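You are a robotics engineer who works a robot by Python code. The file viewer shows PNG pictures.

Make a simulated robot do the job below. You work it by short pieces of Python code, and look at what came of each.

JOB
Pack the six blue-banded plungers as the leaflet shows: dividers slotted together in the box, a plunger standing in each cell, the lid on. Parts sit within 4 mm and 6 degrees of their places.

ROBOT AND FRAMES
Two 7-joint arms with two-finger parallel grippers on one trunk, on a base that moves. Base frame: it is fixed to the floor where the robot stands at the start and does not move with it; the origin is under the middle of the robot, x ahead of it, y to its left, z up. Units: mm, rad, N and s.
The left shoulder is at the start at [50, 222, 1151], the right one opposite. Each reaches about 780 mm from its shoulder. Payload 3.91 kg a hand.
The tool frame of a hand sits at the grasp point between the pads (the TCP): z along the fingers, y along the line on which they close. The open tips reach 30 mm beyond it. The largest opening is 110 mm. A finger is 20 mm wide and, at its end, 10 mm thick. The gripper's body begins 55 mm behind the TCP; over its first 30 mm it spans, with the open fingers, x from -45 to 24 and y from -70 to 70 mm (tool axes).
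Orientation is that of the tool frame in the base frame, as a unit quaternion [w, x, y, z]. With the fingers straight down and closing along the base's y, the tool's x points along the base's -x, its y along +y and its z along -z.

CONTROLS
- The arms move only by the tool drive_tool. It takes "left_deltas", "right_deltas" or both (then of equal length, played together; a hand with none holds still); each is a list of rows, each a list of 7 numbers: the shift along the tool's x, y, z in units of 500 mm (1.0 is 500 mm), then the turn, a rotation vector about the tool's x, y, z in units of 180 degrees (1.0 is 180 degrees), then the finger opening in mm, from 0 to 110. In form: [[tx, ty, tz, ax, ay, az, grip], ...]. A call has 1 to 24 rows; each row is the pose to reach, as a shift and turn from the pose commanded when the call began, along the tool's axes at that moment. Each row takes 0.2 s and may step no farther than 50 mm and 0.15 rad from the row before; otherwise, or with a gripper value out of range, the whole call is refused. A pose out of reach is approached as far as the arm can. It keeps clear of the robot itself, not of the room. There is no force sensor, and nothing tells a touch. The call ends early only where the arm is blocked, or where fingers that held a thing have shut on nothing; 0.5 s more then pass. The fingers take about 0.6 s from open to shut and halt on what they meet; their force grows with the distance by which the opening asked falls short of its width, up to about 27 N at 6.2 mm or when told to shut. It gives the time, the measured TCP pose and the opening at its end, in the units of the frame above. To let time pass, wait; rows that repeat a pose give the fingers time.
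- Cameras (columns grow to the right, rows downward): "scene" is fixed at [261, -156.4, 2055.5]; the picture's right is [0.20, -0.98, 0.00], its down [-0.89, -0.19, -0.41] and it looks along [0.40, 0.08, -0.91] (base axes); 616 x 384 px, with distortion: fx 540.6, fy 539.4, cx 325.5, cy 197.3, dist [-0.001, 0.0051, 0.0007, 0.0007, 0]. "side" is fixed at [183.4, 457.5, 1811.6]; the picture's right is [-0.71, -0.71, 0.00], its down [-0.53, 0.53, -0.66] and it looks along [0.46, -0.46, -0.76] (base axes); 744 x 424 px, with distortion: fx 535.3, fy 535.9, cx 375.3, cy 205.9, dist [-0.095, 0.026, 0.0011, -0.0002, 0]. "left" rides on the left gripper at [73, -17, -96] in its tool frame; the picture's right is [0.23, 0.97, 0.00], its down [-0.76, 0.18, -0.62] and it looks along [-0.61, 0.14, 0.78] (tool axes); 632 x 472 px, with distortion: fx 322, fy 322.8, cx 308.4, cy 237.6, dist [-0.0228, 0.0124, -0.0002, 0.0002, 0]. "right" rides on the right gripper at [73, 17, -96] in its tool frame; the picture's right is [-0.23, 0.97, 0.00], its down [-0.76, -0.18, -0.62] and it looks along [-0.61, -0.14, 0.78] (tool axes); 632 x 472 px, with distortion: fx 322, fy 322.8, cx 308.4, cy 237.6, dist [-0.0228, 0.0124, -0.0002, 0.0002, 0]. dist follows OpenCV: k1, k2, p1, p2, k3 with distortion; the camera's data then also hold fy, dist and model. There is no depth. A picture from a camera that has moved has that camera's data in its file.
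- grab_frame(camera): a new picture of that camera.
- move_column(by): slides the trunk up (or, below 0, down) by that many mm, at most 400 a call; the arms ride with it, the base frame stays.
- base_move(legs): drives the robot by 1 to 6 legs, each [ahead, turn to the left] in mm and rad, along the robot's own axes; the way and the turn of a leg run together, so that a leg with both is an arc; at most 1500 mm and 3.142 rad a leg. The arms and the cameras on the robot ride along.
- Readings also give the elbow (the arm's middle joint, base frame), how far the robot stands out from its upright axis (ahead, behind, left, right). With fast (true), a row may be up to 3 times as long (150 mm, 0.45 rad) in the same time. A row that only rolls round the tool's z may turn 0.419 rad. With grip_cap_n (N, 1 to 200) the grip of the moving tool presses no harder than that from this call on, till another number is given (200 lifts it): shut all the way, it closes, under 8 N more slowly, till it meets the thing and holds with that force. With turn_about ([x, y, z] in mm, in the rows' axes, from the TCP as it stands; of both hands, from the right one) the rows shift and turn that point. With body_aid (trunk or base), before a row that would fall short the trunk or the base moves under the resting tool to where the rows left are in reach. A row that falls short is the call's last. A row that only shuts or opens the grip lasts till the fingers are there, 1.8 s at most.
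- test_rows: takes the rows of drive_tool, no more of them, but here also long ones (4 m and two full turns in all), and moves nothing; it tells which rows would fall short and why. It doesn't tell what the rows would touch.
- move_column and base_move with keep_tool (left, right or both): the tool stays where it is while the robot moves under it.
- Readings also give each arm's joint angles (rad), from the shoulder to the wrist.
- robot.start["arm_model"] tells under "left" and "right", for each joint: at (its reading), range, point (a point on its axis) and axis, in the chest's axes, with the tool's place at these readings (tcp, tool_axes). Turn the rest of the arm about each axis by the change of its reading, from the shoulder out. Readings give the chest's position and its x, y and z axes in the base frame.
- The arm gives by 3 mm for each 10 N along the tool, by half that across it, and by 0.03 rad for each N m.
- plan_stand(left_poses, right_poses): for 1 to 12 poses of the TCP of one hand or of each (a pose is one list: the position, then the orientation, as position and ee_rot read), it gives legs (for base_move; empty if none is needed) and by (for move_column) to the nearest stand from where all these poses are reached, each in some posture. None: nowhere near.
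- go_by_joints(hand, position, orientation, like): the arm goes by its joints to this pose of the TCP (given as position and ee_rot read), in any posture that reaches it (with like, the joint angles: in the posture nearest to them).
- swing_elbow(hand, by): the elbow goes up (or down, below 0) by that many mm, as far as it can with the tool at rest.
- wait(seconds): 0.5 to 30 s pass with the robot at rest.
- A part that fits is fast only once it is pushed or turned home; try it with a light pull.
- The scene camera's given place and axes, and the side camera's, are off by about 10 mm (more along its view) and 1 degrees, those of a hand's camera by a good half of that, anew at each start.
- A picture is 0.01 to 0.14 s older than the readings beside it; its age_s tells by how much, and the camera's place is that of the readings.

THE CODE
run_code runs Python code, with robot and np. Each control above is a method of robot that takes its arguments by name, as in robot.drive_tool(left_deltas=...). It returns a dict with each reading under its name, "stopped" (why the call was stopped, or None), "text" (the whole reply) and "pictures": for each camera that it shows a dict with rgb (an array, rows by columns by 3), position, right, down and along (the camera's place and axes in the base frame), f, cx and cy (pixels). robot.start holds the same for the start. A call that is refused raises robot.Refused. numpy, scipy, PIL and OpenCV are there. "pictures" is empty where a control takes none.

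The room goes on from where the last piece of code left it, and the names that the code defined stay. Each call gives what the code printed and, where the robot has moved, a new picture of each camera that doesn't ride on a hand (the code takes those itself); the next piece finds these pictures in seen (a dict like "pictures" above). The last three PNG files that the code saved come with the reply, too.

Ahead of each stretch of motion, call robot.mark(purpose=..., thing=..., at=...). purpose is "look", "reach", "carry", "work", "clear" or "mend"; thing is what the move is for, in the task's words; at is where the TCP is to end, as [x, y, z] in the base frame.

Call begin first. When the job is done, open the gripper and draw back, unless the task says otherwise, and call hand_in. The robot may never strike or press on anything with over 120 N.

Request:
begin()

```text
The code runs in /workdir/runs/start0.
time: 0.0
left_position: [371.0, 160.7, 1176.3]
left_ee_rot: [0.0, -0.002, 1.0, 0.0]
left_width: 109.8
left_joint angles: [1.908, 0.703, -1.246, 1.822, -1.148, 2.011, -1.883]
left_elbow: [273.9, 398.7, 1237.8]
right_position: [292.8, -472.7, 1155.4]
right_ee_rot: [0.0, 0.0, 1.0, 0.0]
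right_width: 110.0
right_joint angles: [2.084, -0.182, 1.41, 1.784, 1.019, 1.691, 1.463]
right_elbow: [308.2, -189.0, 1299.8]
trunk travel left (down, up): [-393.0, 90.0]
robot x, y, heading: [-0.9, 6.0, 0.001]
stands out: [415.0, 293.0, 468.0, 543.0]
chest position: [1.8, -0.1, 1150.8]
chest axes: [[1.0, 0.0, 0.0], [0.0, 1.0, 0.0], [0.0, 0.0, 1.0]]
at 0 s; pictures: scene, side
```

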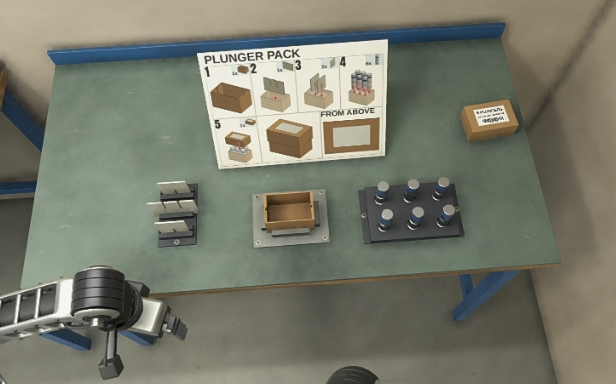

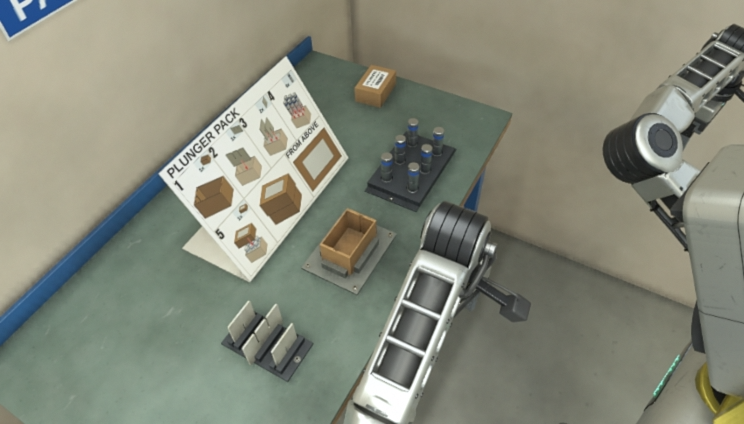

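```python
from PIL import Image
import cv2
print(robot.start.keys())
for k,v in robot.start.items():
    if k not in ('pictures','text'): print(k,v)
P=robot.start['pictures']
for c in P:
    print(c,{k:v for k,v in P[c].items() if k!='rgb'})
def crop(p,box,s,name):
    im=Image.fromarray(p['rgb'] if isinstance(p,dict) else p).crop(box)
    im=im.resize((int(im.width*s),int(im.height*s)),Image.BICUBIC); im.save(name)
crop(P['scene'],(190,30,400,180),6,'a.png')
crop(P['side'],(150,50,360,290),5,'b.png')
crop(P['scene'],(140,160,480,260),4,'c.png')
```

```text
dict_keys(['stopped', 'text', 'time', 'left_position', 'left_ee_rot', 'left_width', 'left_joint angles', 'left_elbow', 'right_position', 'right_ee_rot', 'right_width', 'right_joint angles', 'right_elbow', 'trunk travel left (down, up)', 'robot x, y, heading', 'stands out', 'chest position', 'chest axes', 'pictures', 'arm_model'])
stopped None
time 0.0
left_position [371.0, 160.7, 1176.3]
left_ee_rot [0.0, -0.002, 1.0, 0.0]
left_width 109.8
left_joint angles [1.908, 0.703, -1.246, 1.822, -1.148, 2.011, -1.883]
left_elbow [273.9, 398.7, 1237.8]
right_position [292.8, -472.7, 1155.4]
right_ee_rot [0.0, 0.0, 1.0, 0.0]
right_width 110.0
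right_joint angles [2.084, -0.182, 1.41, 1.784, 1.019, 1.691, 1.463]
right_elbow [308.2, -189.0, 1299.8]
trunk travel left (down, up) [-393.0, 90.0]
robot x, y, heading [-0.9, 6.0, 0.001]
stands out [415.0, 293.0, 468.0, 543.0]
chest position [1.8, -0.1, 1150.8]
chest axes [[1.0, 0.0, 0.0], [0.0, 1.0, 0.0], [0.0, 0.0, 1.0]]
arm_model {'left': {'at': [1.90834, 0.70302, -1.24564, 1.82195, -1.14912, 2.00992, -1.88234], 'range': [[-1.15192, 2.96706], [-0.40143, 2.56563], [-2.56563, 2.56563], [0.03491, 2.51327], [-2.86234, 2.86234], [-2.00713, 2.00713], [-3.00197, 3.00197]], 'point': [[50.0, 157.8, 0.0], [50.0, 222.2, 0.0], [114.3, 280.0, 22.6], [273.7, 400.2, 85.3], [315.6, 329.8, 131.9], [370.2, 161.2, 215.3], [370.2, 161.2, 160.3]], 'axis': [[0.0, -1.0, 0.0], [-0.3313, 0.0, 0.9435], [-0.7198, -0.6466, -0.2527], [0.5088, -0.2437, -0.8257], [-0.2786, 0.8609, -0.4257], [0.9515, 0.3078, -0.0002], [0.0, 0.0006, 1.0]], 'slides': [False, False, False, False, False, False, False], 'tcp': [370.2, 161.1, 25.3], 'tool_axes': [[-1.0, -0.0013, 0.0], [-0.0013, 1.0, -0.0006], [0.0, -0.0006, -1.0]]}, 'right': {'at': [2.0841, -0.18099, 1.4097, 1.78303, 1.01962, 1.69087, 1.46328], 'range': [[-1.15192, 2.96706], [-0.40143, 2.56563], [-2.56563, 2.56563], [0.03491, 2.51327], [-2.86234, 2.86234], [-2.00713, 2.00713], [-3.00197, 3.00197]], 'point': [[50.0, -157.8, 0.0], [50.0, -222.2, 0.0], [126.5, -206.2, 43.1], [306.5, -188.1, 148.3], [313.8, -279.6, 169.7], [293.0, -472.9, 193.3], [293.0, -473.0, 138.3]], 'axis': [[0.0, -1.0, 0.0], [0.491, 0.0, -0.8712], [0.8569, 0.18, 0.483], [0.5098, -0.1578, -0.8457], [-0.1062, -0.9871, 0.1202], [0.9943, -0.1069, 0.0001], [0.0001, -0.0004, -1.0]], 'slides': [False, False, False, False, False, False, False], 'tcp': [293.1, -473.0, 3.3], 'tool_axes': [[-1.0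, -0.0004, -0.0001], [-0.0004, 1.0, -0.0004], [0.0001, -0.0004, -1.0]]}}
scene {'position': array([ 261. , -156.4, 2055.5]), 'right': array([ 0.2036, -0.9791,  0.    ]), 'down': array([-0.8934, -0.1858, -0.4091]), 'along': array([ 0.4005,  0.0833, -0.9125]), 'f': 540.6, 'cx': 325.5, 'cy': 197.3, 'fy': 539.4, 'dist': array([-0.001 ,  0.0051,  0.0007,  0.0007,  0.    ]), 'model': 'radial', 'age_s': 0.026}
right {'position': array([ 219.9, -457.6, 1248.1]), 'right': array([ 2.272e-01,  9.738e-01, -2.000e-04]), 'down': array([ 0.7607, -0.1773,  0.6243]), 'along': array([ 0.608 , -0.142 , -0.7812]), 'f': 322.0, 'cx': 308.4, 'cy': 237.6, 'fy': 322.8, 'dist': array([-0.0228,  0.0124, -0.0002,  0.0002,  0.    ]), 'model': 'radial', 'age_s': 0.044}
left {'position': array([ 294.9,  142.6, 1272.7]), 'right': array([-0.2275,  0.9738, -0.0021]), 'down': array([0.7611, 0.1791, 0.6234]), 'along': array([ 0.6074,  0.1403, -0.7819]), 'f': 322.0, 'cx': 308.4, 'cy': 237.6, 'fy': 322.8, 'dist': array([-0.0228,  0.0124, -0.0002,  0.0002,  0.    ]), 'model': 'radial', 'age_s': 0.045}
side {'position': array([ 183.4,  457.5, 1811.6]), 'right': array([-0.7068, -0.7074,  0.    ]), 'down': array([-0.5345,  0.5341, -0.655 ]), 'along': array([ 0.4633, -0.463 , -0.7556]), 'f': 535.3, 'cx': 375.3, 'cy': 205.9, 'fy': 535.9, 'dist': array([-0.095 ,  0.026 ,  0.0011, -0.0002,  0.    ]), 'model': 'radial', 'age_s': 0.029}
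at 0 s; pictures: a.png, b.png, c.png
```

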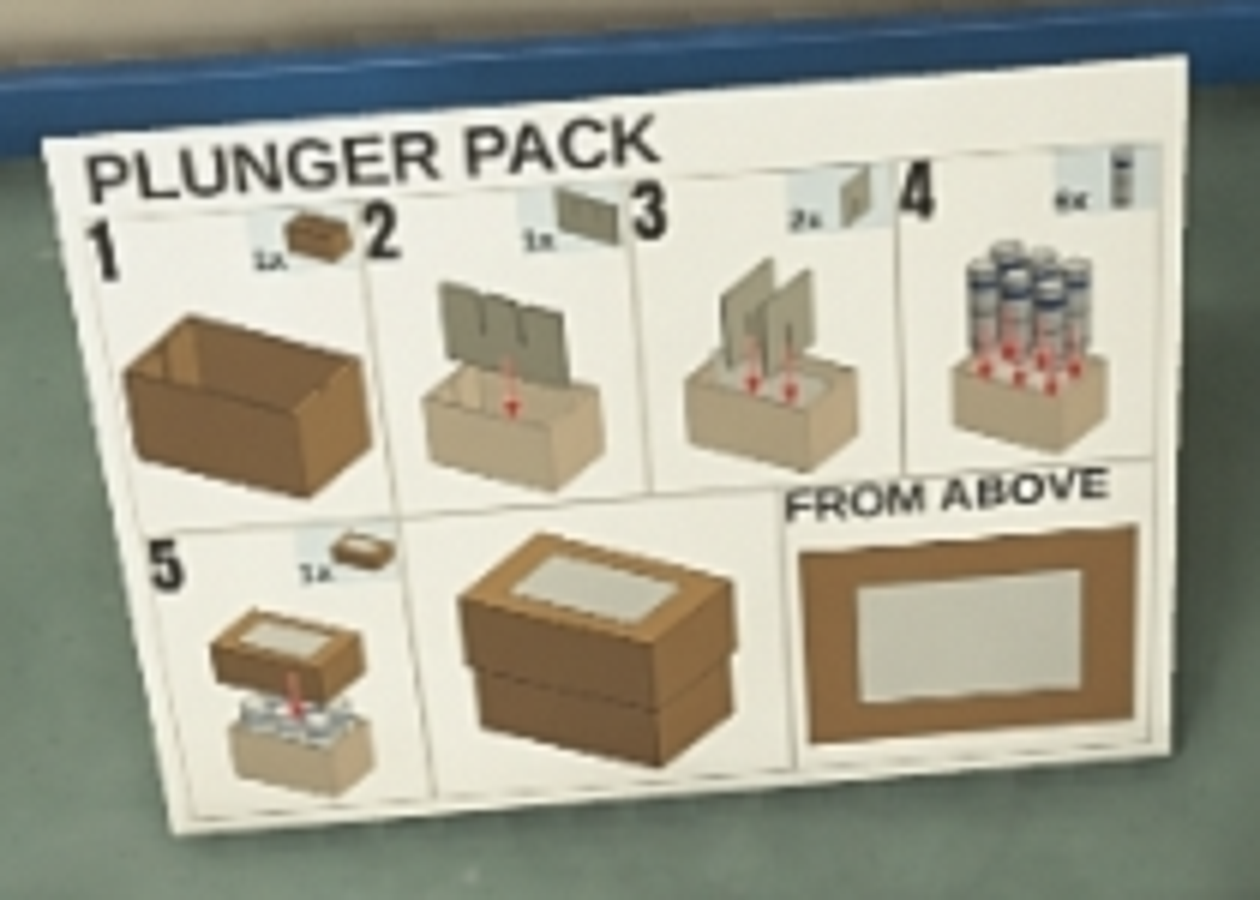

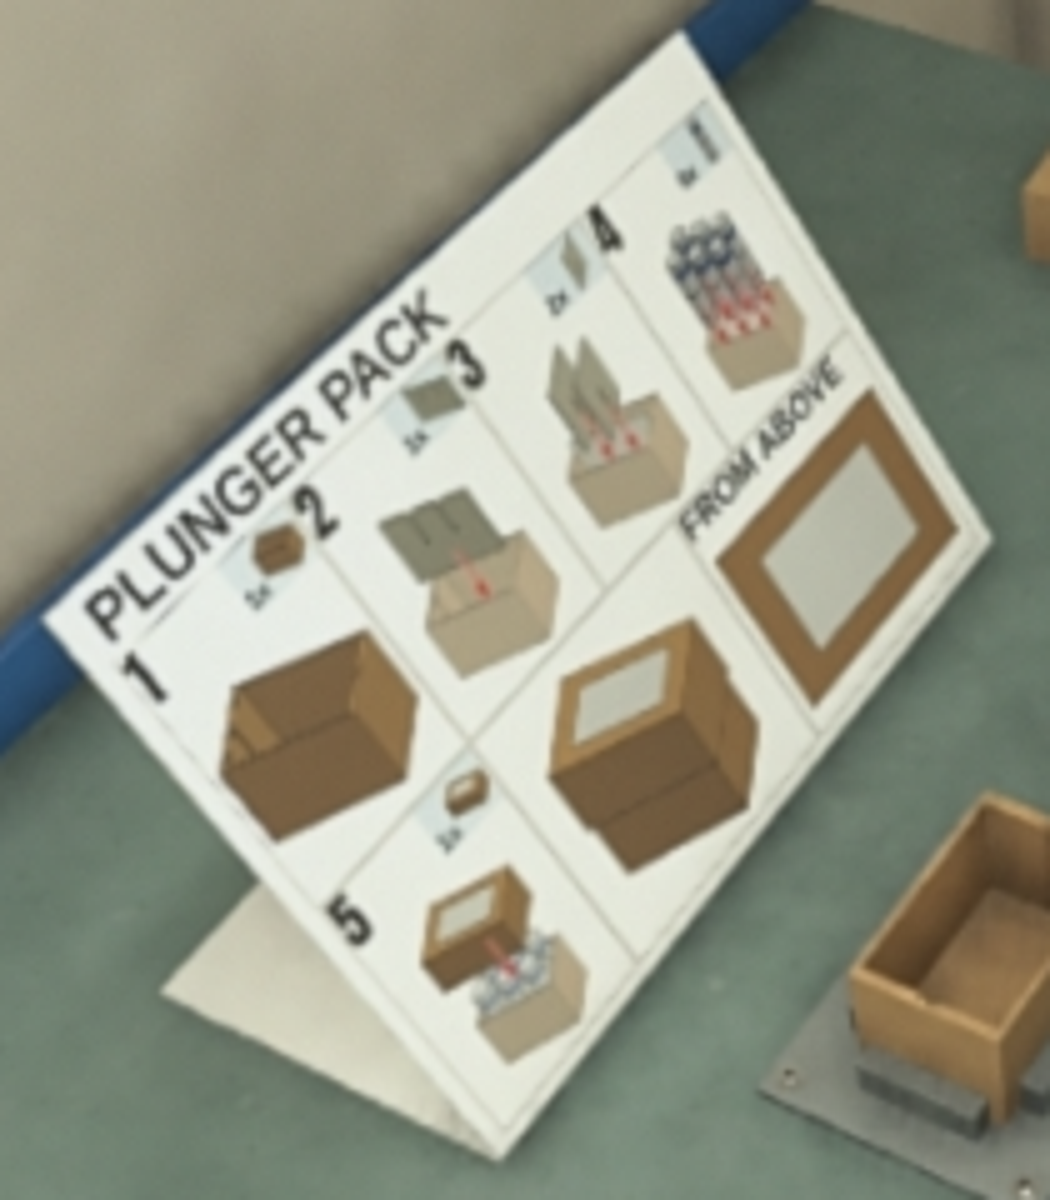

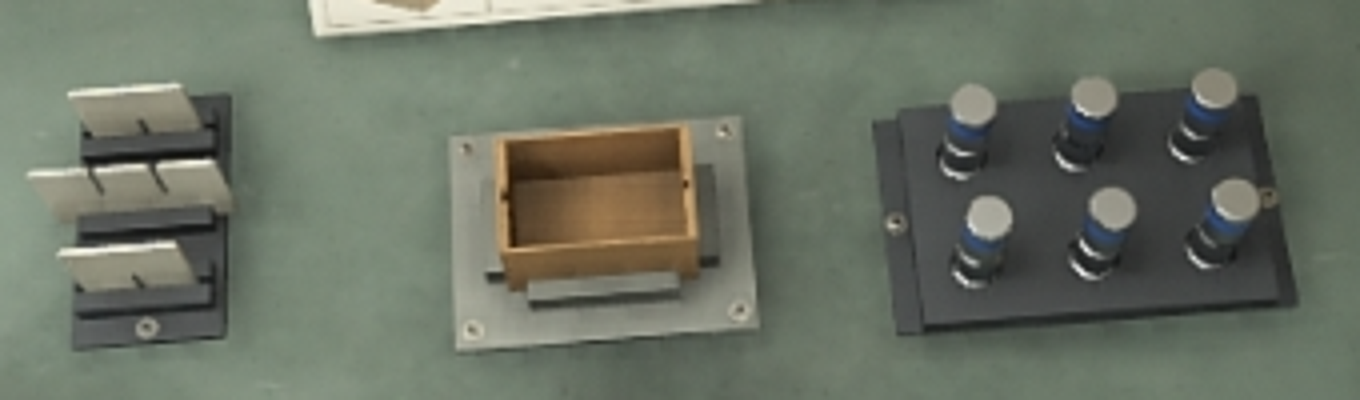

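```python
crop(P['left'],(0,0,632,472),2,'a.png')
crop(P['right'],(0,0,632,472),2,'b.png')
crop(P['side'],(200,190,420,400),5,'c.png')
```

```text
at 0 s; pictures: a.png, b.png, c.png
```

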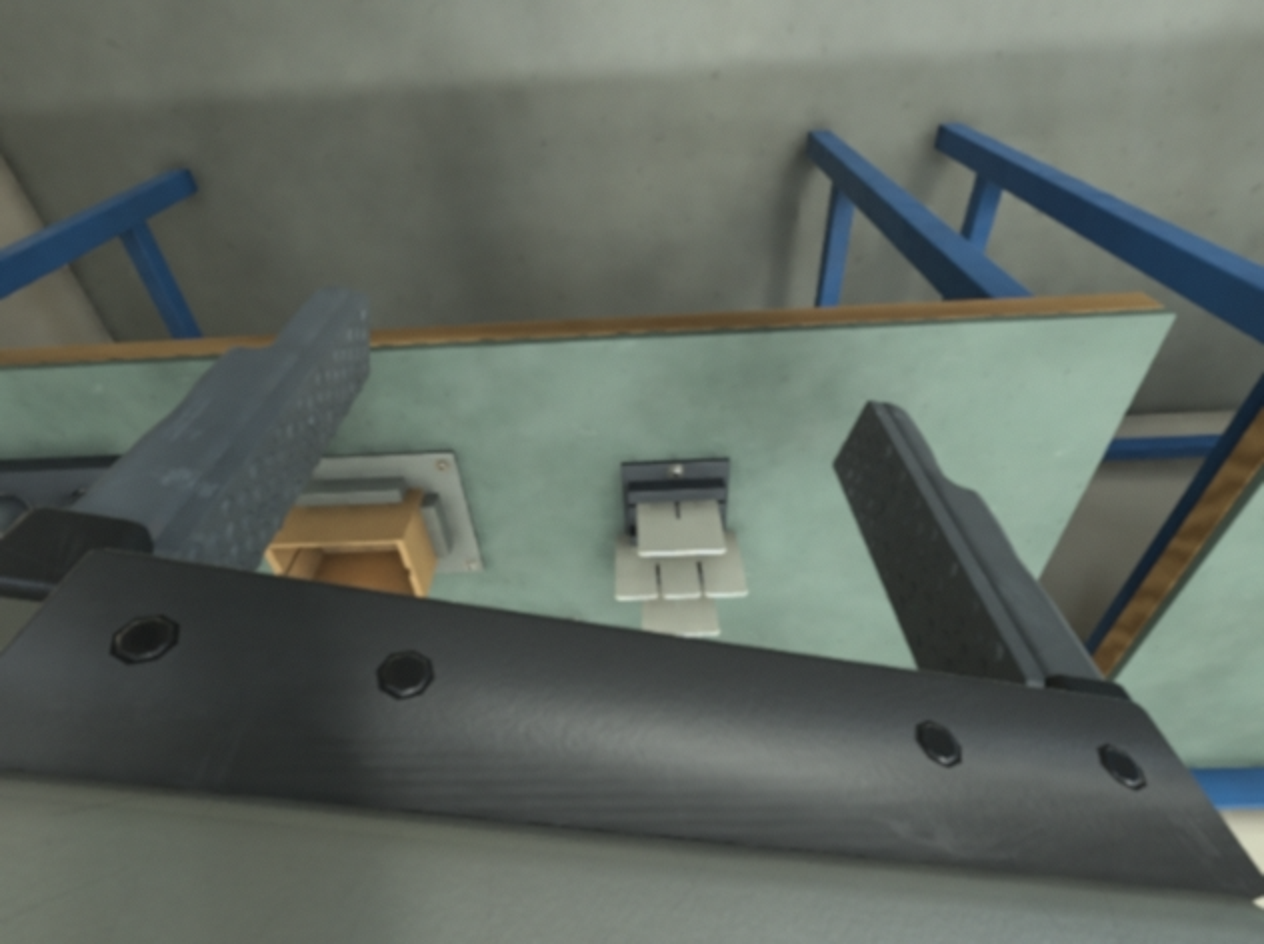

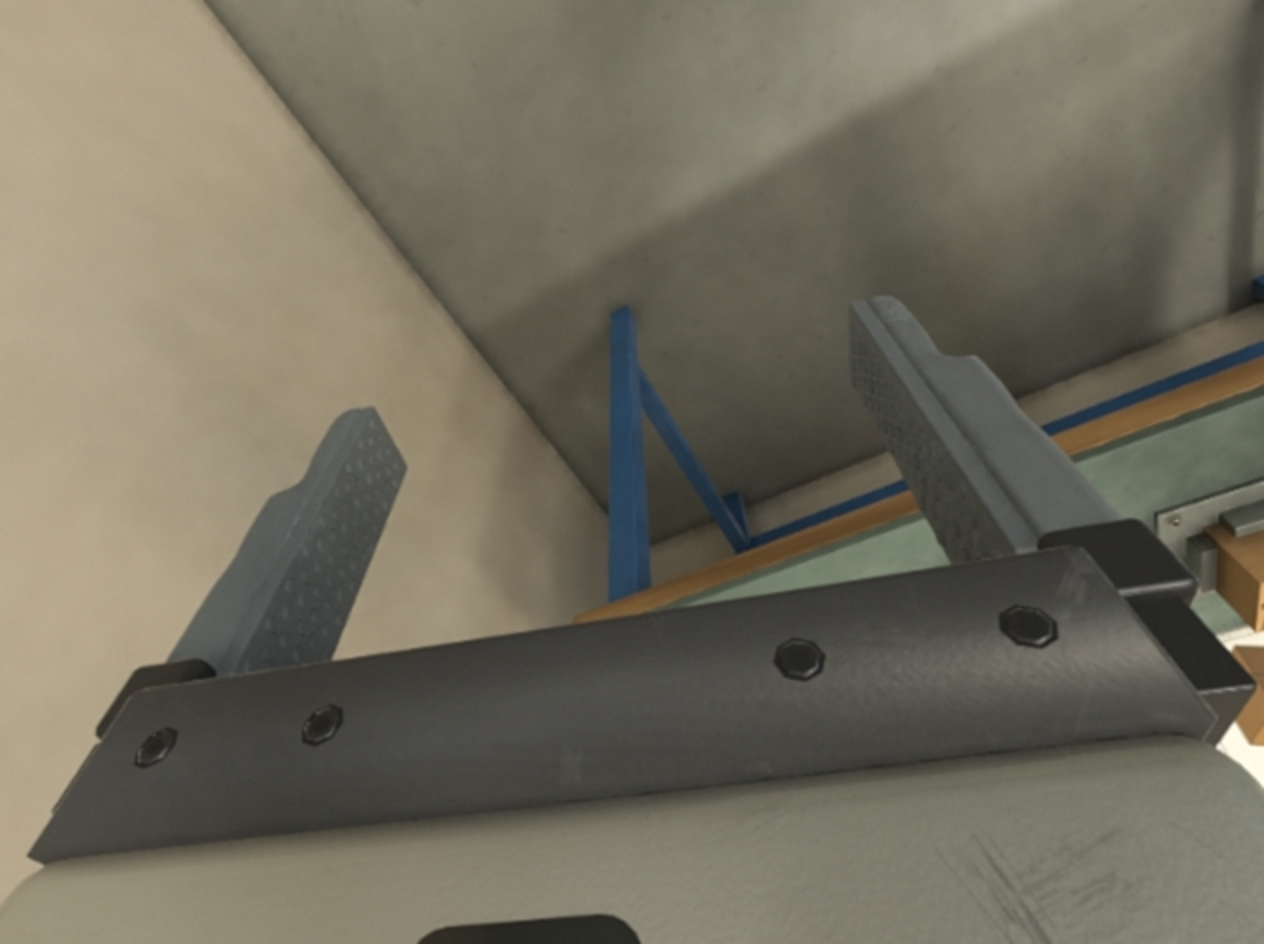

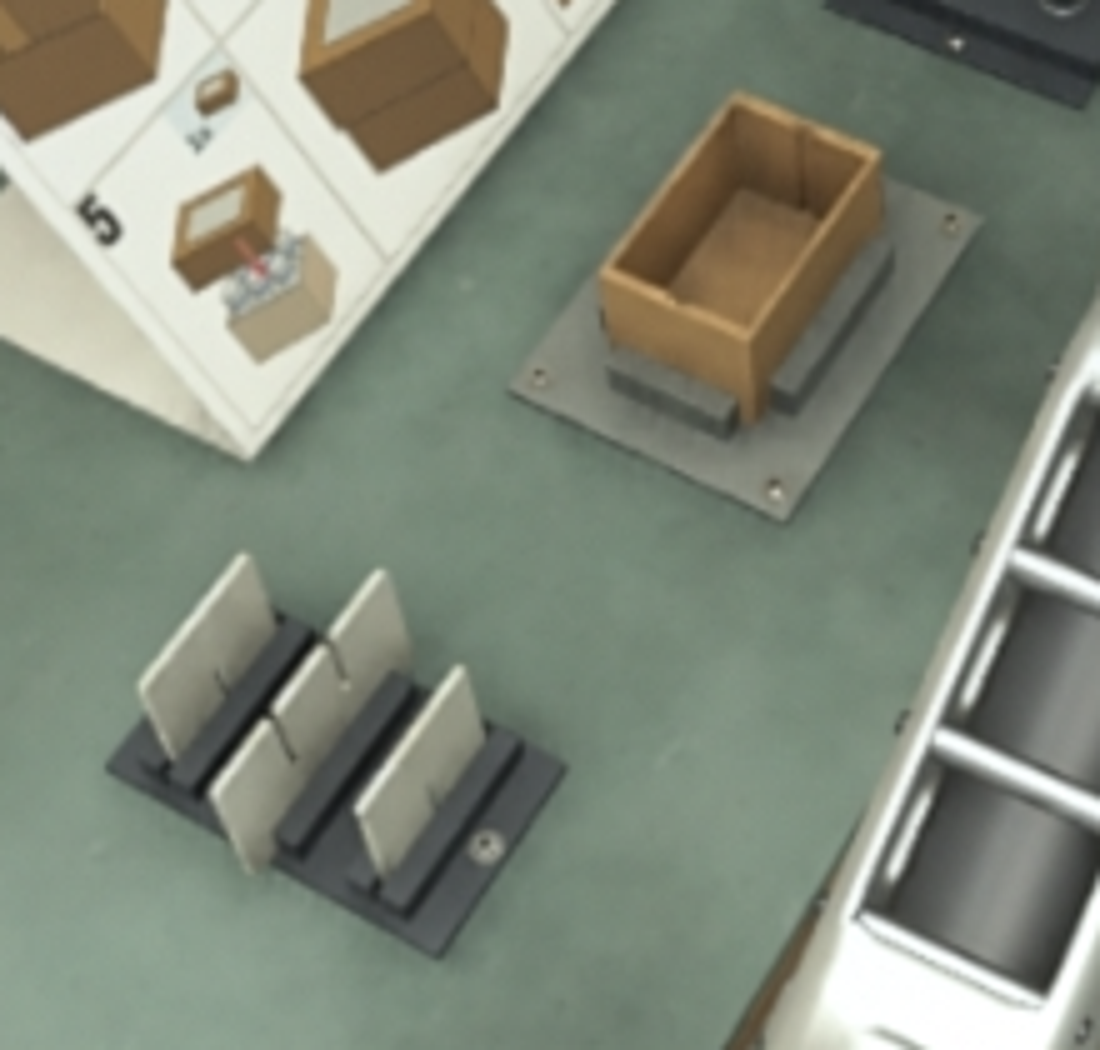

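```python
from scipy.spatial.transform import Rotation as Rot
from scipy.optimize import least_squares
from PIL import ImageDraw
np.set_printoptions(precision=2,suppress=True,linewidth=160)
def Kof(p): return np.array([[p['f'],0,p['cx']],[0,p.get('fy',p['f']),p['cy']],[0,0,1.]])
def Rof(p):
    R=np.array([p['right'],p['down'],p['along']],float).T
    u,s,vt=np.linalg.svd(R); return u@vt
def ray(p,uv):
    n=cv2.undistortPoints(np.array([[uv]],float),Kof(p),np.array(p['dist'],float))[0,0]
    d=Rof(p)@np.array([n[0],n[1],1.]); return np.array(p['position'],float),d/np.linalg.norm(d)
def proj(p,X):
    X=np.atleast_2d(np.array(X,float)); c=(X-np.array(p['position']))@Rof(p)
    x=c[:,0]/c[:,2]; y=c[:,1]/c[:,2]; k1,k2,p1,p2,k3=p['dist']; r2=x*x+y*y
    f=1+k1*r2+k2*r2*r2+k3*r2**3
    xd=x*f+2*p1*x*y+p2*(r2+2*x*x); yd=y*f+p1*(r2+2*y*y)+2*p2*x*y
    return np.stack([p['f']*xd+p['cx'],p.get('fy',p['f'])*yd+p['cy']],1)
def tri(obs):
    A=np.zeros((3,3));b=np.zeros(3)
    for p,uv in obs:
        o,d=ray(p,uv);M=np.eye(3)-np.outer(d,d);A+=M;b+=M@o
    X=np.linalg.solve(A,b)
    return X,[ (proj(p,X)[0]-uv).round(1) for p,uv in obs]
def onz(p,uv,z):
    o,d=ray(p,uv); return o+d*(z-o[2])/d[2]
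def un(x0,y0,s): return lambda u,v:np.array([x0+(u+.5)/s-.5,y0+(v+.5)/s-.5])
sc=un(140,160,4); sd=un(200,190,5); h2=un(0,0,2)
S,D,L0,R0=P['scene'],P['side'],P['left'],P['right']
pts={'screwFL':[(S,sc(467,148)),(D,sd(540,377)),(L0,h2(472,565))],
'screwNL':[(S,sc(473,329)),(D,sd(775,490)),(L0,h2(442,465))],
'screwNR':[(S,sc(740,310)),(D,sd(950,222)),(R0,h2(1175,520))],
'boxFL':[(S,sc(497,137)),(D,sd(601,270))],
'boxNL':[(S,sc(503,252)),(D,sd(752,337)),(L0,h2(403,541))],
'boxNR':[(S,sc(698,239)),(D,sd(881,151)),(L0,h2(266,547))],
'boxFR':[(S,sc(689,123)),(D,sd(737,92))],
'rackscrew':[(S,sc(147,327)),(D,sd(485,847)),(L0,h2(677,469))],
'longL':[(S,sc(27,174)),(D,sd(212,795)),(L0,h2(747,594))],
'longR':[(S,sc(216,162)),(D,sd(382,570)),(L0,h2(616,599))],
'nearL':[(S,sc(58,251)),(D,sd(359,810)),(L0,h2(725,552))],
'nearR':[(S,sc(177,243)),(D,sd(461,666)),(L0,h2(639,555))],
'farL':[(S,sc(69,94)),(D,sd(141,686)),(L0,h2(719,633))],
'farR':[(S,sc(181,86)),(D,sd(245,554))],
}
for k,o in pts.items():
    print(k,*tri(o), tri(o[:2])[0])
crop(P['side'],(340,50,480,220),7,'a.png')
crop(P['scene'],(350,85,530,255),7,'b.png')
```

```text
screwFL [740.91 108.94 875.79] [array([1.3, 2.6]), array([-2.2,  2. ]), array([-1.7,  3.4])] [736.42 108.67 891.54]
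screwNL [629.7   76.71 878.34] [array([0.9, 2.7]), array([-1.9,  1.5]), array([-1.6,  3.5])] [627.85  76.85 890.63]
screwNR [683.05 -78.95 858.55] [array([5.2, 2. ]), array([-2.6,  3.5]), array([5.2, 3. ])] [669.93 -69.46 894.22]
boxFL [722.21  80.34 951.8 ] [array([0.1, 1.4]), array([-1.3, -0.9])] [722.21  80.34 951.8 ]
boxNL [659.03  60.4  937.24] [array([0.9, 2.4]), array([-2.5,  2.4]), array([-3.2,  3.7])] [655.54  59.89 951.76]
boxNR [690.92 -42.89 935.26] [array([0.8, 1.7]), array([-2.8,  2.9]), array([-4.9,  3.1])] [685.47 -42.79 952.1 ]
boxFR [752.95 -23.06 951.06] [array([0.1, 1.4]), array([-1.2, -0.9])] [752.95 -23.06 951.06]
rackscrew [593.12 259.4  876.84] [array([1.6, 2.9]), array([-1.6,  1.5]), array([-0.2,  4.1])] [591.42 258.97 890.36]
longL [648.9  329.62 941.65] [array([2.3, 2.6]), array([-2.1,  0.9]), array([0.9, 3.1])] [644.91 328.84 955.34]
longR [677.8  229.87 941.75] [array([1.5, 2.3]), array([-1.8,  1.1]), array([-0.3,  2.9])] [674.76 229.48 952.95]
nearL [606.69 296.28 944.51] [array([2.1, 2.9]), array([-2.1,  0.8]), array([0.8, 3.4])] [603.71 295.94 957.46]
nearR [624.9  234.99 943.99] [array([1.6, 2.7]), array([-1.9,  1.1]), array([-0.2,  3.4])] [622.44 234.67 955.77]
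farL [701.47 323.45 941.15] [array([2.1, 2.5]), array([-2.1,  1.5]), array([0.1, 3.3])] [696.74 322.03 955.88]
farR [714.98 262.21 954.94] [array([0.2, 1.6]), array([-1.6, -1.1])] [714.98 262.21 954.94]
at 0 s; pictures: a.png, b.png
```

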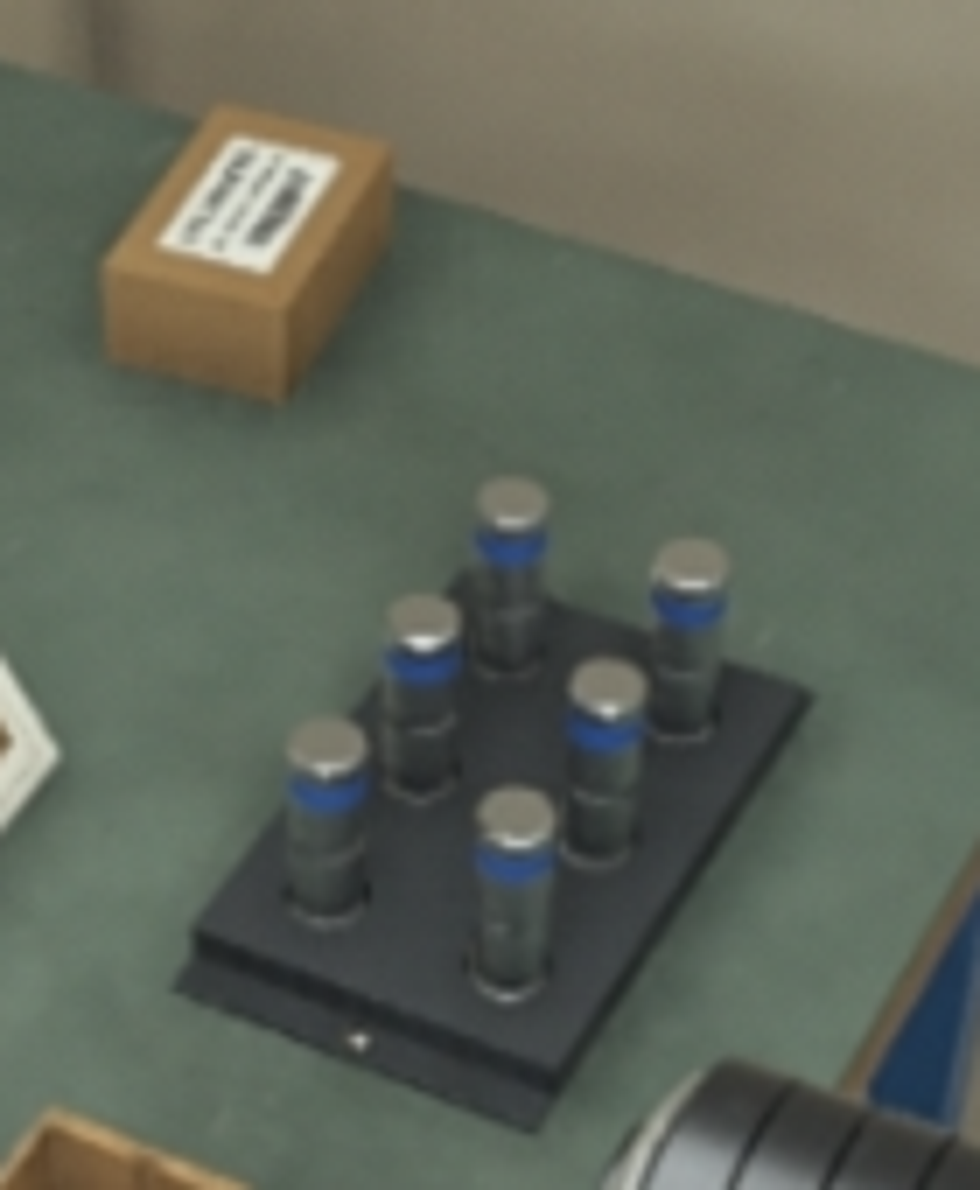

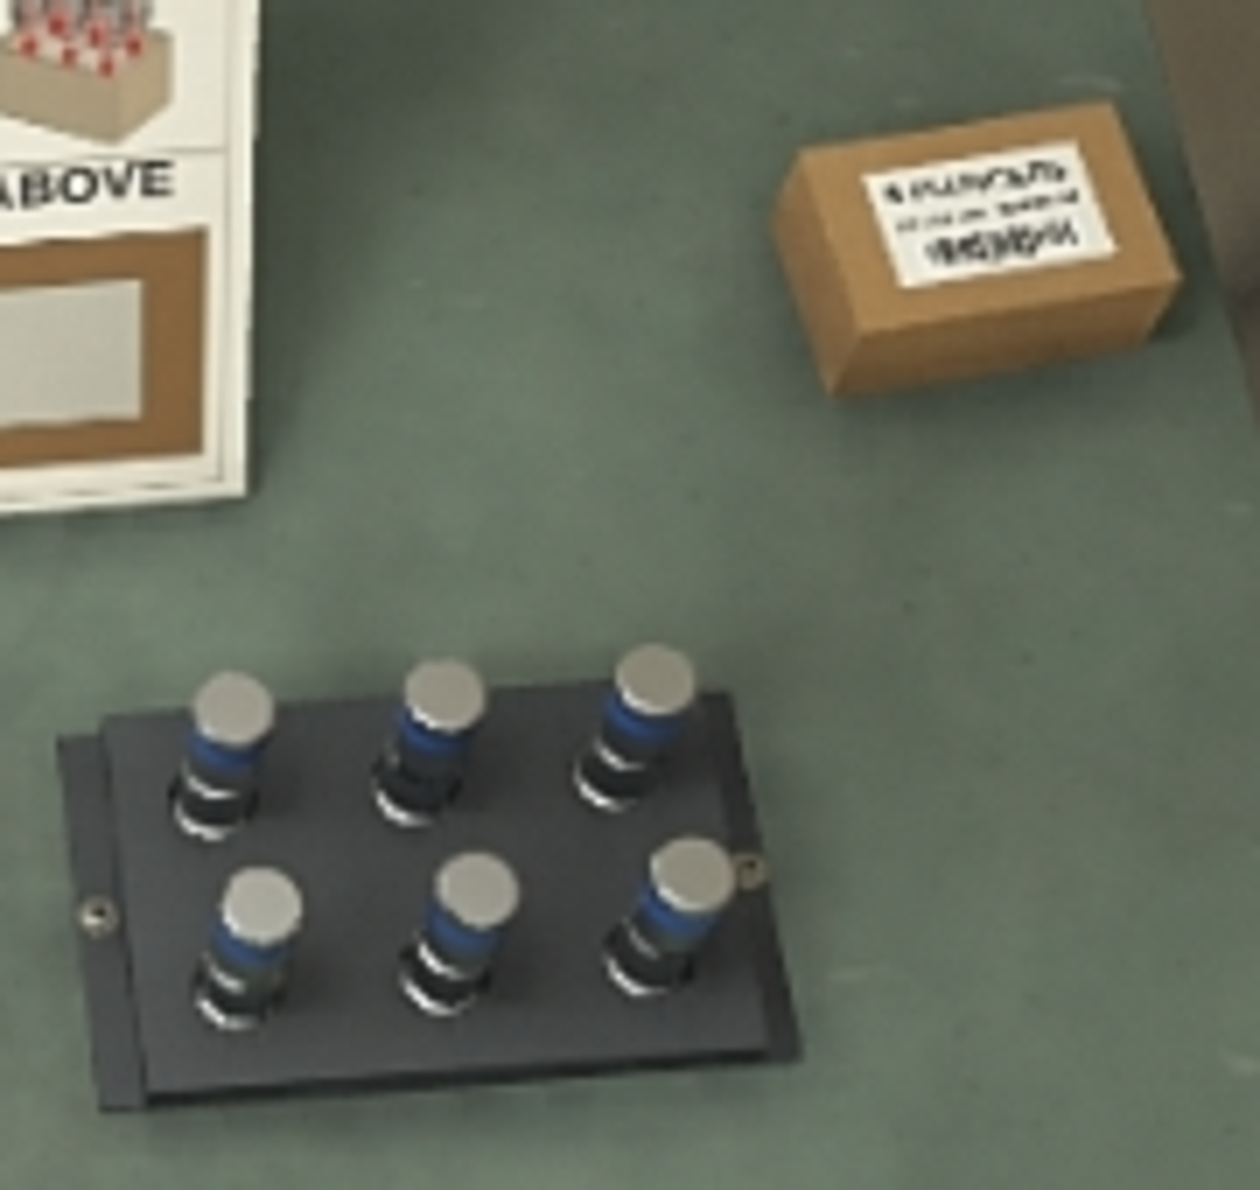

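```python
sd2=un(340,50,7); sc2=un(350,85,7); sc3=un(190,30,6); sd3=un(150,50,5)
pts.update({
'pFL':[(S,sc2(234,707)),(D,sd2(327,742))],
'pFM':[(S,sc2(445,693)),(D,sd2(423,617))],
'pFR':[(S,sc2(656,678)),(D,sd2(513,499))],
'pNL':[(S,sc2(262,904)),(D,sd2(516,813))],
'pNM':[(S,sc2(477,888)),(D,sd2(608,683))],
'pNR':[(S,sc2(692,873)),(D,sd2(691,562))],
'trayscrew':[(S,sc2(97,916)),(D,sd2(358,1041))],
'lidFL':[(S,sc2(800,151)),(D,sd2(103,264))],
'lidNL':[(S,sc2(861,333)),(D,sd2(288,308))],
'lidNR':[(S,sc2(1183,277)),(D,sd2(393,144))],
'lidFR':[(S,sc2(1110,100)),(D,sd2(220,104))],
'lidNLb':[(S,sc2(832,397)),(D,sd2(283,404))],
'leafTL':[(S,sc3(42,139)),(D,sd3(43,617))],
'leafTR':[(S,sc3(1187,55)),(D,sd3(682,32))],
'leafBL':[(S,sc3(174,835)),(D,sd3(499,1160))],
'leafBR':[(S,sc3(1170,753)),(D,sd3(992,540))],
})
for k,o in list(pts.items())[14:]:
    print(k,*tri(o))
for uv in [(200,290),(559,263),(499,37),(55,65)]:
    print(uv,onz(S,uv,886))
```

```text
pFL [ 785.69 -176.96  977.35] [array([0.1, 0.9]), array([-0.7, -0.5])]
pFM [ 803.54 -241.16  978.92] [array([0.1, 0.8]), array([-0.6, -0.5])]
pFR [ 821.55 -305.32  980.74] [array([0.1, 0.8]), array([-0.6, -0.4])]
pNL [ 721.09 -196.19  977.17] [array([0.1, 0.9]), array([-0.8, -0.5])]
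pNM [ 738.8  -260.    979.58] [array([0.1, 1. ]), array([-0.7, -0.5])]
pNR [ 757.41 -323.93  980.49] [array([0.1, 0.7]), array([-0.5, -0.4])]
trayscrew [ 740.92 -146.6   893.26] [array([0.1, 1.2]), array([-1. , -0.7])]
lidFL [1059.69 -336.69  937.52] [array([0.1, 0.5]), array([-0.4, -0.3])]
lidNL [ 987.1  -363.99  941.1 ] [array([0.1, 0.7]), array([-0.5, -0.4])]
lidNR [1032.82 -470.16  940.38] [array([0.1, 0.6]), array([-0.4, -0.3])]
lidFR [1100.82 -440.59  940.68] [array([0.1, 0.6]), array([-0.4, -0.3])]
lidNLb [ 990.82 -365.56  892.06] [array([0.1, 0.7]), array([-0.5, -0.4])]
leafTL [ 937.15  263.23 1132.46] [array([0.4, 1.7]), array([-1.6, -1.2])]
leafTR [1053.26 -127.29 1138.04] [array([0.2, 1.1]), array([-0.8, -0.7])]
leafBL [792.26 218.62 886.2 ] [array([0.2, 1.4]), array([-1.4, -1. ])]
leafBR [ 908.77 -169.18  892.94] [array([0.1, 1. ]), array([-0.8, -0.6])]
(200, 290) [498.67 175.3  886.  ]
(559, 263) [ 722.55 -596.02  886.  ]
(499, 37) [1342.6  -415.99  886.  ]
(55, 65) [1007.09  735.82  886.  ]
at 0 s; pictures: none, as the robot has not moved
```

```python
TH=np.radians(16.4); U=np.array([np.cos(TH),np.sin(TH),0]); V=np.array([-np.sin(TH),np.cos(TH),0]); Z=np.array([0,0,1.])
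def uvz(X): X=np.array(X); return np.array([X@U,X@V,X[2]])
def W(u,v,z): return u*U+v*V+z*Z
for uv in [(528,280),(548,380)]: print('wall',uvz(onz(S,uv,0)))
for uv in [h2(205,0),h2(480,335),h2(600,500)]: print('wall R',uvz(onz(R0,uv,0)))
print('leg',uvz(onz(S,(458,318),0)),uvz(onz(R0,h2(622,308),0)), uvz(onz(L0,h2(820,135),0)))
for k,o in pts.items(): print(k,uvz(tri(o[:2])[0]))
AM=robot.start['arm_model']
for h in AM:
    p=np.array(AM[h]['point']); print(np.linalg.norm(p[3]-p[1]),np.linalg.norm(p[5]-p[3]))
def Rdown(yaw): return Rot.from_euler('z',yaw).as_matrix()@np.diag([-1,1,-1.])
def quat(R): q=Rot.from_matrix(R).as_quat(); return [q[3],q[0],q[1],q[2]]
def Rq(q): return Rot.from_quat([q[1],q[2],q[3],q[0]]).as_matrix()
def pose(X,yaw): return list(map(float,X))+list(map(float,quat(Rdown(yaw))))
Lp=[pose(W(712,81,960),TH-np.pi/2),pose(W(760,81,960),TH-np.pi/2),pose(W(680,-181,960),TH-np.pi/2),pose(W(697,-197,960),TH)]
Rp=[pose(W(703,-525,990),TH),pose(W(697,-148,990),TH),pose(W(697,-148,1090),TH+np.pi/4)]
print(robot.plan_stand(left_poses=Lp,right_poses=Rp))
print(robot.plan_stand(left_poses=Lp,right_poses=Rp+[pose(W(892,-684,935),TH+np.pi/2+.1),pose(W(680,-181,985),TH+np.pi/2)]))
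crop(D,(560,0,744,424),2.5,'a.png')
```

```text
wall [  708.21 -1055.97     0.  ]
wall [  337.07 -1040.78     0.  ]
wall R [ -200.59 -1086.59     0.  ]
wall R [  475.48 -1058.46     0.  ]
wall R [  996.84 -1070.63     0.  ]
leg [ 584.08 -757.48    0.  ] [ 571.1 -767.5    0. ] [580.98 398.85   0.  ]
screwFL [ 737.14 -103.68  891.54]
screwNL [ 624.   -103.55  890.63]
screwNR [ 623.06 -255.78  894.22]
boxFL [ 715.51 -126.84  951.8 ]
boxNL [ 645.78 -127.63  951.76]
boxNR [ 645.5  -234.59  952.1 ]
boxFR [ 715.8  -234.71  951.06]
rackscrew [640.48  81.45 890.36]
longL [711.52 133.38 955.34]
longR [712.1   29.63 952.95]
nearL [662.7  113.45 957.46]
nearR [663.37  49.39 955.77]
farL [759.31 112.21 955.88]
farR [759.93  49.67 954.94]
pFL [ 703.76 -391.59  977.35]
pFM [ 702.76 -458.22  978.92]
pFR [ 701.92 -524.86  980.74]
pNL [ 636.36 -391.8   977.17]
pNM [ 635.34 -458.02  979.58]
pNR [ 635.13 -524.6   980.49]
trayscrew [ 669.38 -349.83  893.26]
lidFL [ 921.51 -622.19  937.52]
lidNL [ 844.17 -627.88  941.1 ]
lidNR [ 858.06 -742.64  940.38]
lidFR [ 931.63 -733.47  940.68]
lidNLb [ 847.29 -630.43  892.06]
leafTL [ 973.34  -12.08 1132.46]
leafTR [ 974.47 -419.49 1138.04]
leafBL [821.75 -13.96 886.2 ]
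leafBR [ 824.03 -418.88  892.94]
298.33166107538773 288.6749902572095
298.24142904700545 288.6490776011591
{'stopped': None, 'text': 'legs: [[375.0, 0.0]]\nby: 0.0', 'legs': [[375.0, 0.0]], 'by': 0.0, 'pictures': {}}
{'stopped': None, 'text': 'legs: [[0.0, -0.321], [474.3, 0.0], [0.0, 0.845]]\nby: 0.0', 'legs': [[0.0, -0.321], [474.3, 0.0], [0.0, 0.845]], 'by': 0.0, 'pictures': {}}
at 0 s; pictures: scene, side, a.png
```

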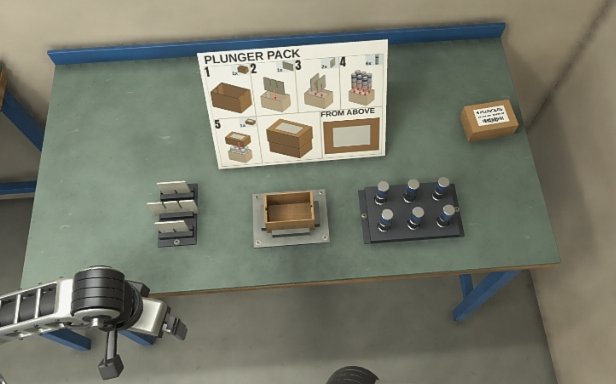

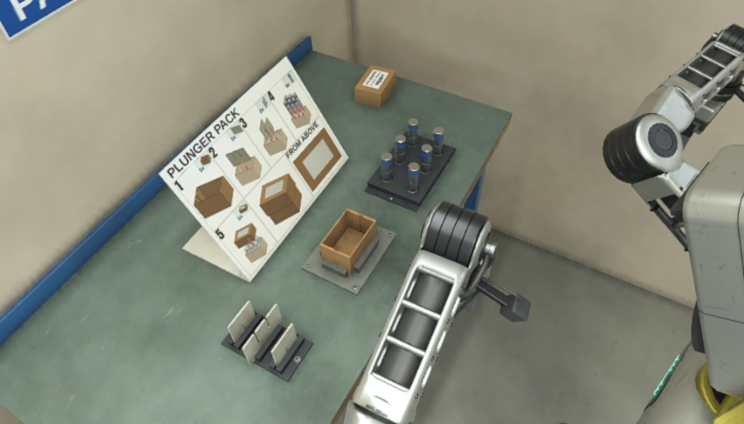

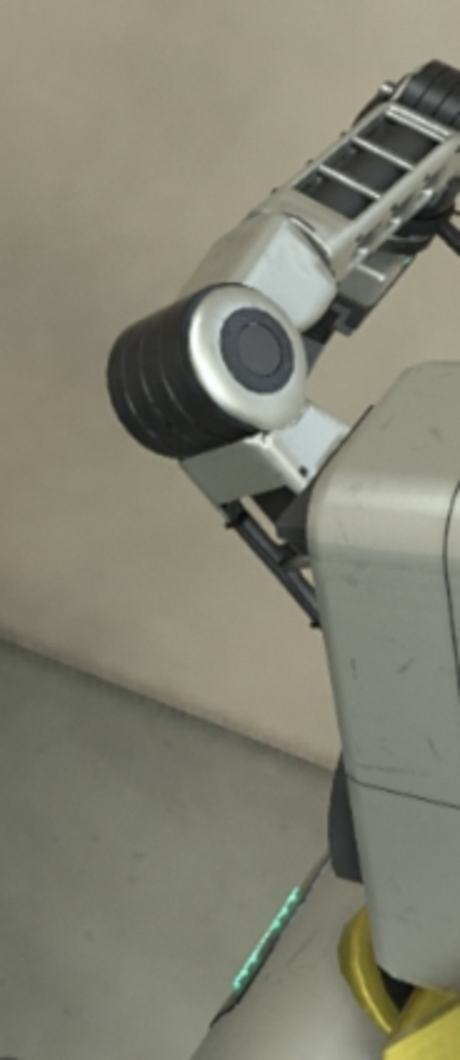

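```python
for uv in [(685,205),(706,378),(692,330),(655,395),(680,355)]:
    o,d=ray(D,uv)
    print(uv,[ (o+d*(y-o[1])/d[1]).round() for y in (100,0,-100)])
print([onz(S,(352,367),z).round() for z in (1300,1350)])
def fk(h,q):
    m=AM[h]; T=np.eye(4); pts_=[]
    for i in range(7):
        a=np.array(m['axis'][i]); a=a/np.linalg.norm(a); p=np.array(m['point'][i])
        pts_.append(T[:3,:3]@p+T[:3,3])
        R=Rot.from_rotvec(a*(q[i]-m['at'][i])).as_matrix(); Ti=np.eye(4);Ti[:3,:3]=R;Ti[:3,3]=p-R@p; T=T@Ti
    return T[:3,:3]@np.array(m['tcp'])+T[:3,3], T[:3,:3]@np.array(m['tool_axes']).T, np.array(pts_)
def ik(h,X,R,q0,w=3):
    rg=np.array(AM[h]['range']); mid=rg.mean(1); half=(rg[:,1]-rg[:,0])/2
    def f(q):
        p,Rr,_=fk(h,q); return np.r_[p-X,300*Rot.from_matrix(Rr@R.T).as_rotvec(),w*((q-mid)/half)**3]
    r=least_squares(f,np.clip(q0,rg[:,0]+1e-3,rg[:,1]-1e-3),bounds=(rg[:,0],rg[:,1])); return r.x,np.linalg.norm(r.fun[:6])
def chk(stand,hd,zc,h,lst,q0):
    C=W(stand[0],stand[1],zc); Rc=Rot.from_euler('z',hd).as_matrix(); q=q0
    for X,yaw in lst:
        q,e=ik(h,Rc.T@(W(*X)-C),Rc.T@Rdown(TH+np.radians(yaw)),q)
        print(h,X,yaw,q,round(e,1),uvz(Rc@fk(h,q)[2][3]+C).round())
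ql=np.array(AM['left']['at']); qr=np.array(AM['right']['at'])
st=(240,-220)
chk(st,TH,1151,'left',[((712,81,1050),0),((712,81,1050),-90),((712,81,950),-90),((680,-181,1040),-90),((680,-181,950),-90),((760,81,950),-90),((697,-197,950),0),((712,81,950),90),((680,-181,950),90)],ql)
chk(st,TH,1151,'right',[((703,-525,1050),0),((636,-392,980),0),((697,-148,1060),0),((697,-148,980),45),((697,-148,980),90),((697,-148,980),-45)],qr)
chk((330,-220),TH,1151,'right',[((889,-682,930),0),((889,-682,930),90),((680,-181,980),90)],qr)
```

```text
(685, 205) [array([ 201.,  100., 1507.]), array([ 205.,   -0., 1422.]), array([ 210., -100., 1337.])]
(706, 378) [array([ 101.,  100., 1341.]), array([  77.,    0., 1209.]), array([  54., -100., 1078.])]
(692, 330) [array([ 138.,  100., 1387.]), array([ 125.,    0., 1269.]), array([ 112., -100., 1150.])]
(655, 395) [array([ 120.,  100., 1265.]), array([ 103.,    0., 1113.]), array([  85., -100.,  960.])]
(680, 355) [array([ 130.,  100., 1347.]), array([ 115.,    0., 1217.]), array([ 101., -100., 1087.])]
[array([ 355., -173., 1300.]), array([ 349., -172., 1350.])]
left (712, 81, 1050) 0 [ 1.92  0.95 -1.77  1.59 -1.37  1.65 -2.51] 0.0 [ 468.  233. 1212.]
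left (712, 81, 1050) -90 [ 1.51  0.83 -1.16  2.16 -1.53  2.01 -3.  ] 203.1 [ 505.  209. 1146.]
left (712, 81, 950) -90 [ 2.16  0.67 -2.57  2.15 -1.9   0.91 -3.  ] 160.8 [ 498.  179. 1271.]
left (680, -181, 1040) -90 [ 1.58  0.32 -1.33  1.85 -1.57  1.82 -3.  ] 86.5 [ 578.   78. 1159.]
left (680, -181, 950) -90 [ 1.83  0.31 -1.93  1.9  -1.57  1.24 -3.  ] 79.0 [ 571.   76. 1219.]
left (760, 81, 950) -90 [ 2.12  0.63 -2.57  2.02 -1.93  0.84 -3.  ] 177.6 [ 509.  168. 1266.]
left (697, -197, 950) 0 [ 1.7   0.27 -1.77  1.51 -1.44  1.41 -1.92] 0.0 [ 580.   63. 1183.]
left (712, 81, 950) 90 [ 1.65  0.98 -1.71  1.64 -1.53  1.49 -0.92] 0.0 [ 471.  239. 1162.]
left (680, -181, 950) 90 [ 1.71  0.34 -1.79  1.63 -1.44  1.4  -0.31] 0.0 [ 575.   84. 1188.]
right (703, -525, 1050) 0 [ 2.35 -0.38  2.4   1.63  0.81  1.17  2.36] 0.1 [ 500. -345. 1339.]
right (636, -392, 980) 0 [ 2.34 -0.4   2.57  1.83  0.97  1.08  2.28] 96.5 [ 502. -336. 1332.]
right (697, -148, 1060) 0 [ 1.95 -0.4   2.57  0.45  0.89  1.73  3.  ] 188.9 [ 555. -336. 1238.]
right (697, -148, 980) 45 [ 1.62 -0.4   2.57  0.03  0.77  1.73  2.75] 128.5 [ 569. -336. 1148.]
right (697, -148, 980) 90 [ 1.62 -0.4   2.57  0.03  0.77  1.73  1.97] 128.5 [ 569. -336. 1147.]
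right (697, -148, 980) -45 [ 2.02 -0.4   2.57  1.31  1.27  1.3   3.  ] 273.0 [ 548. -336. 1256.]
right (889, -682, 930) 0 [1.57 0.1  1.72 0.7  1.46 1.47 2.34] 0.0 [ 674. -491. 1147.]
right (889, -682, 930) 90 [1.57 0.1  1.74 0.7  1.44 1.46 0.78] 0.0 [ 674. -491. 1148.]
right (680, -181, 980) 90 [ 1.61 -0.4   2.57  0.03  0.77  1.88  1.98] 207.8 [ 659. -336. 1144.]
at 0 s; pictures: none, as the robot has not moved
```

```python
B=W(240,-230,0); a=np.arctan2(B[1],B[0]); d=np.hypot(B[0],B[1])
robot.mark(purpose="reach",thing="long divider",at=[float(x) for x in W(611,-69,1176)])
r=robot.base_move(legs=[[0,float(a)],[float(d),0],[0,float(TH-a)]])
print(r['text'])
last=r
g=robot.grab_frame(camera='left'); print(g['text']); print(g.keys())
L1=g['pictures']['left']; print({k:v for k,v in L1.items() if k!='rgb'})
g=robot.grab_frame(camera='right'); R1=g['pictures']['right']; print({k:v for k,v in R1.items() if k!='rgb'})
crop(L1,(0,0,632,472),2,'a.png');crop(R1,(0,0,632,472),2,'b.png')
```

```text
time: 5.7
left_position: [613.6, 98.5, 1176.3]
left_ee_rot: [-0.001, -0.139, 0.99, 0.0]
left_width: 109.8
left_joint angles: [1.908, 0.705, -1.244, 1.824, -1.148, 2.011, -1.881]
left_elbow: [456.4, 302.4, 1236.4]
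right_position: [711.6, -533.2, 1154.3]
right_ee_rot: [0.0, -0.137, 0.991, 0.0]
right_width: 110.0
right_joint angles: [2.082, -0.18, 1.408, 1.782, 1.021, 1.691, 1.463]
right_elbow: [648.0, -254.8, 1299.7]
trunk travel left (down, up): [-393.0, 90.0]
robot x, y, heading: [302.0, -155.3, 0.274]
stands out: [415.0, 293.0, 468.0, 543.0]
chest position: [301.6, -157.1, 1150.5]
chest axes: [[0.9622, 0.2722, 0.0], [-0.2722, 0.9622, 0.0002], [0.0, -0.0002, 1.0]]
taken
dict_keys(['stopped', 'text', 'taken', 'pictures'])
{'position': array([ 547. ,   61.5, 1271.9]), 'right': array([-0.48,  0.88, -0.  ]), 'down': array([0.68, 0.38, 0.62]), 'along': array([ 0.55,  0.3 , -0.78]), 'f': 322.0, 'cx': 308.4, 'cy': 237.6, 'fy': 322.8, 'dist': array([-0.02,  0.01, -0.  ,  0.  ,  0.  ]), 'model': 'radial', 'age_s': 0.021}
{'position': array([ 637.4, -537.4, 1249. ]), 'right': array([-0.05,  1.  , -0.  ]), 'down': array([0.78, 0.04, 0.62]), 'along': array([ 0.62,  0.03, -0.78]), 'f': 322.0, 'cx': 308.4, 'cy': 237.6, 'fy': 322.8, 'dist': array([-0.02,  0.01, -0.  ,  0.  ,  0.  ]), 'model': 'radial', 'age_s': 0.053}
at 6 s; pictures: scene, side, a.png, b.png
```

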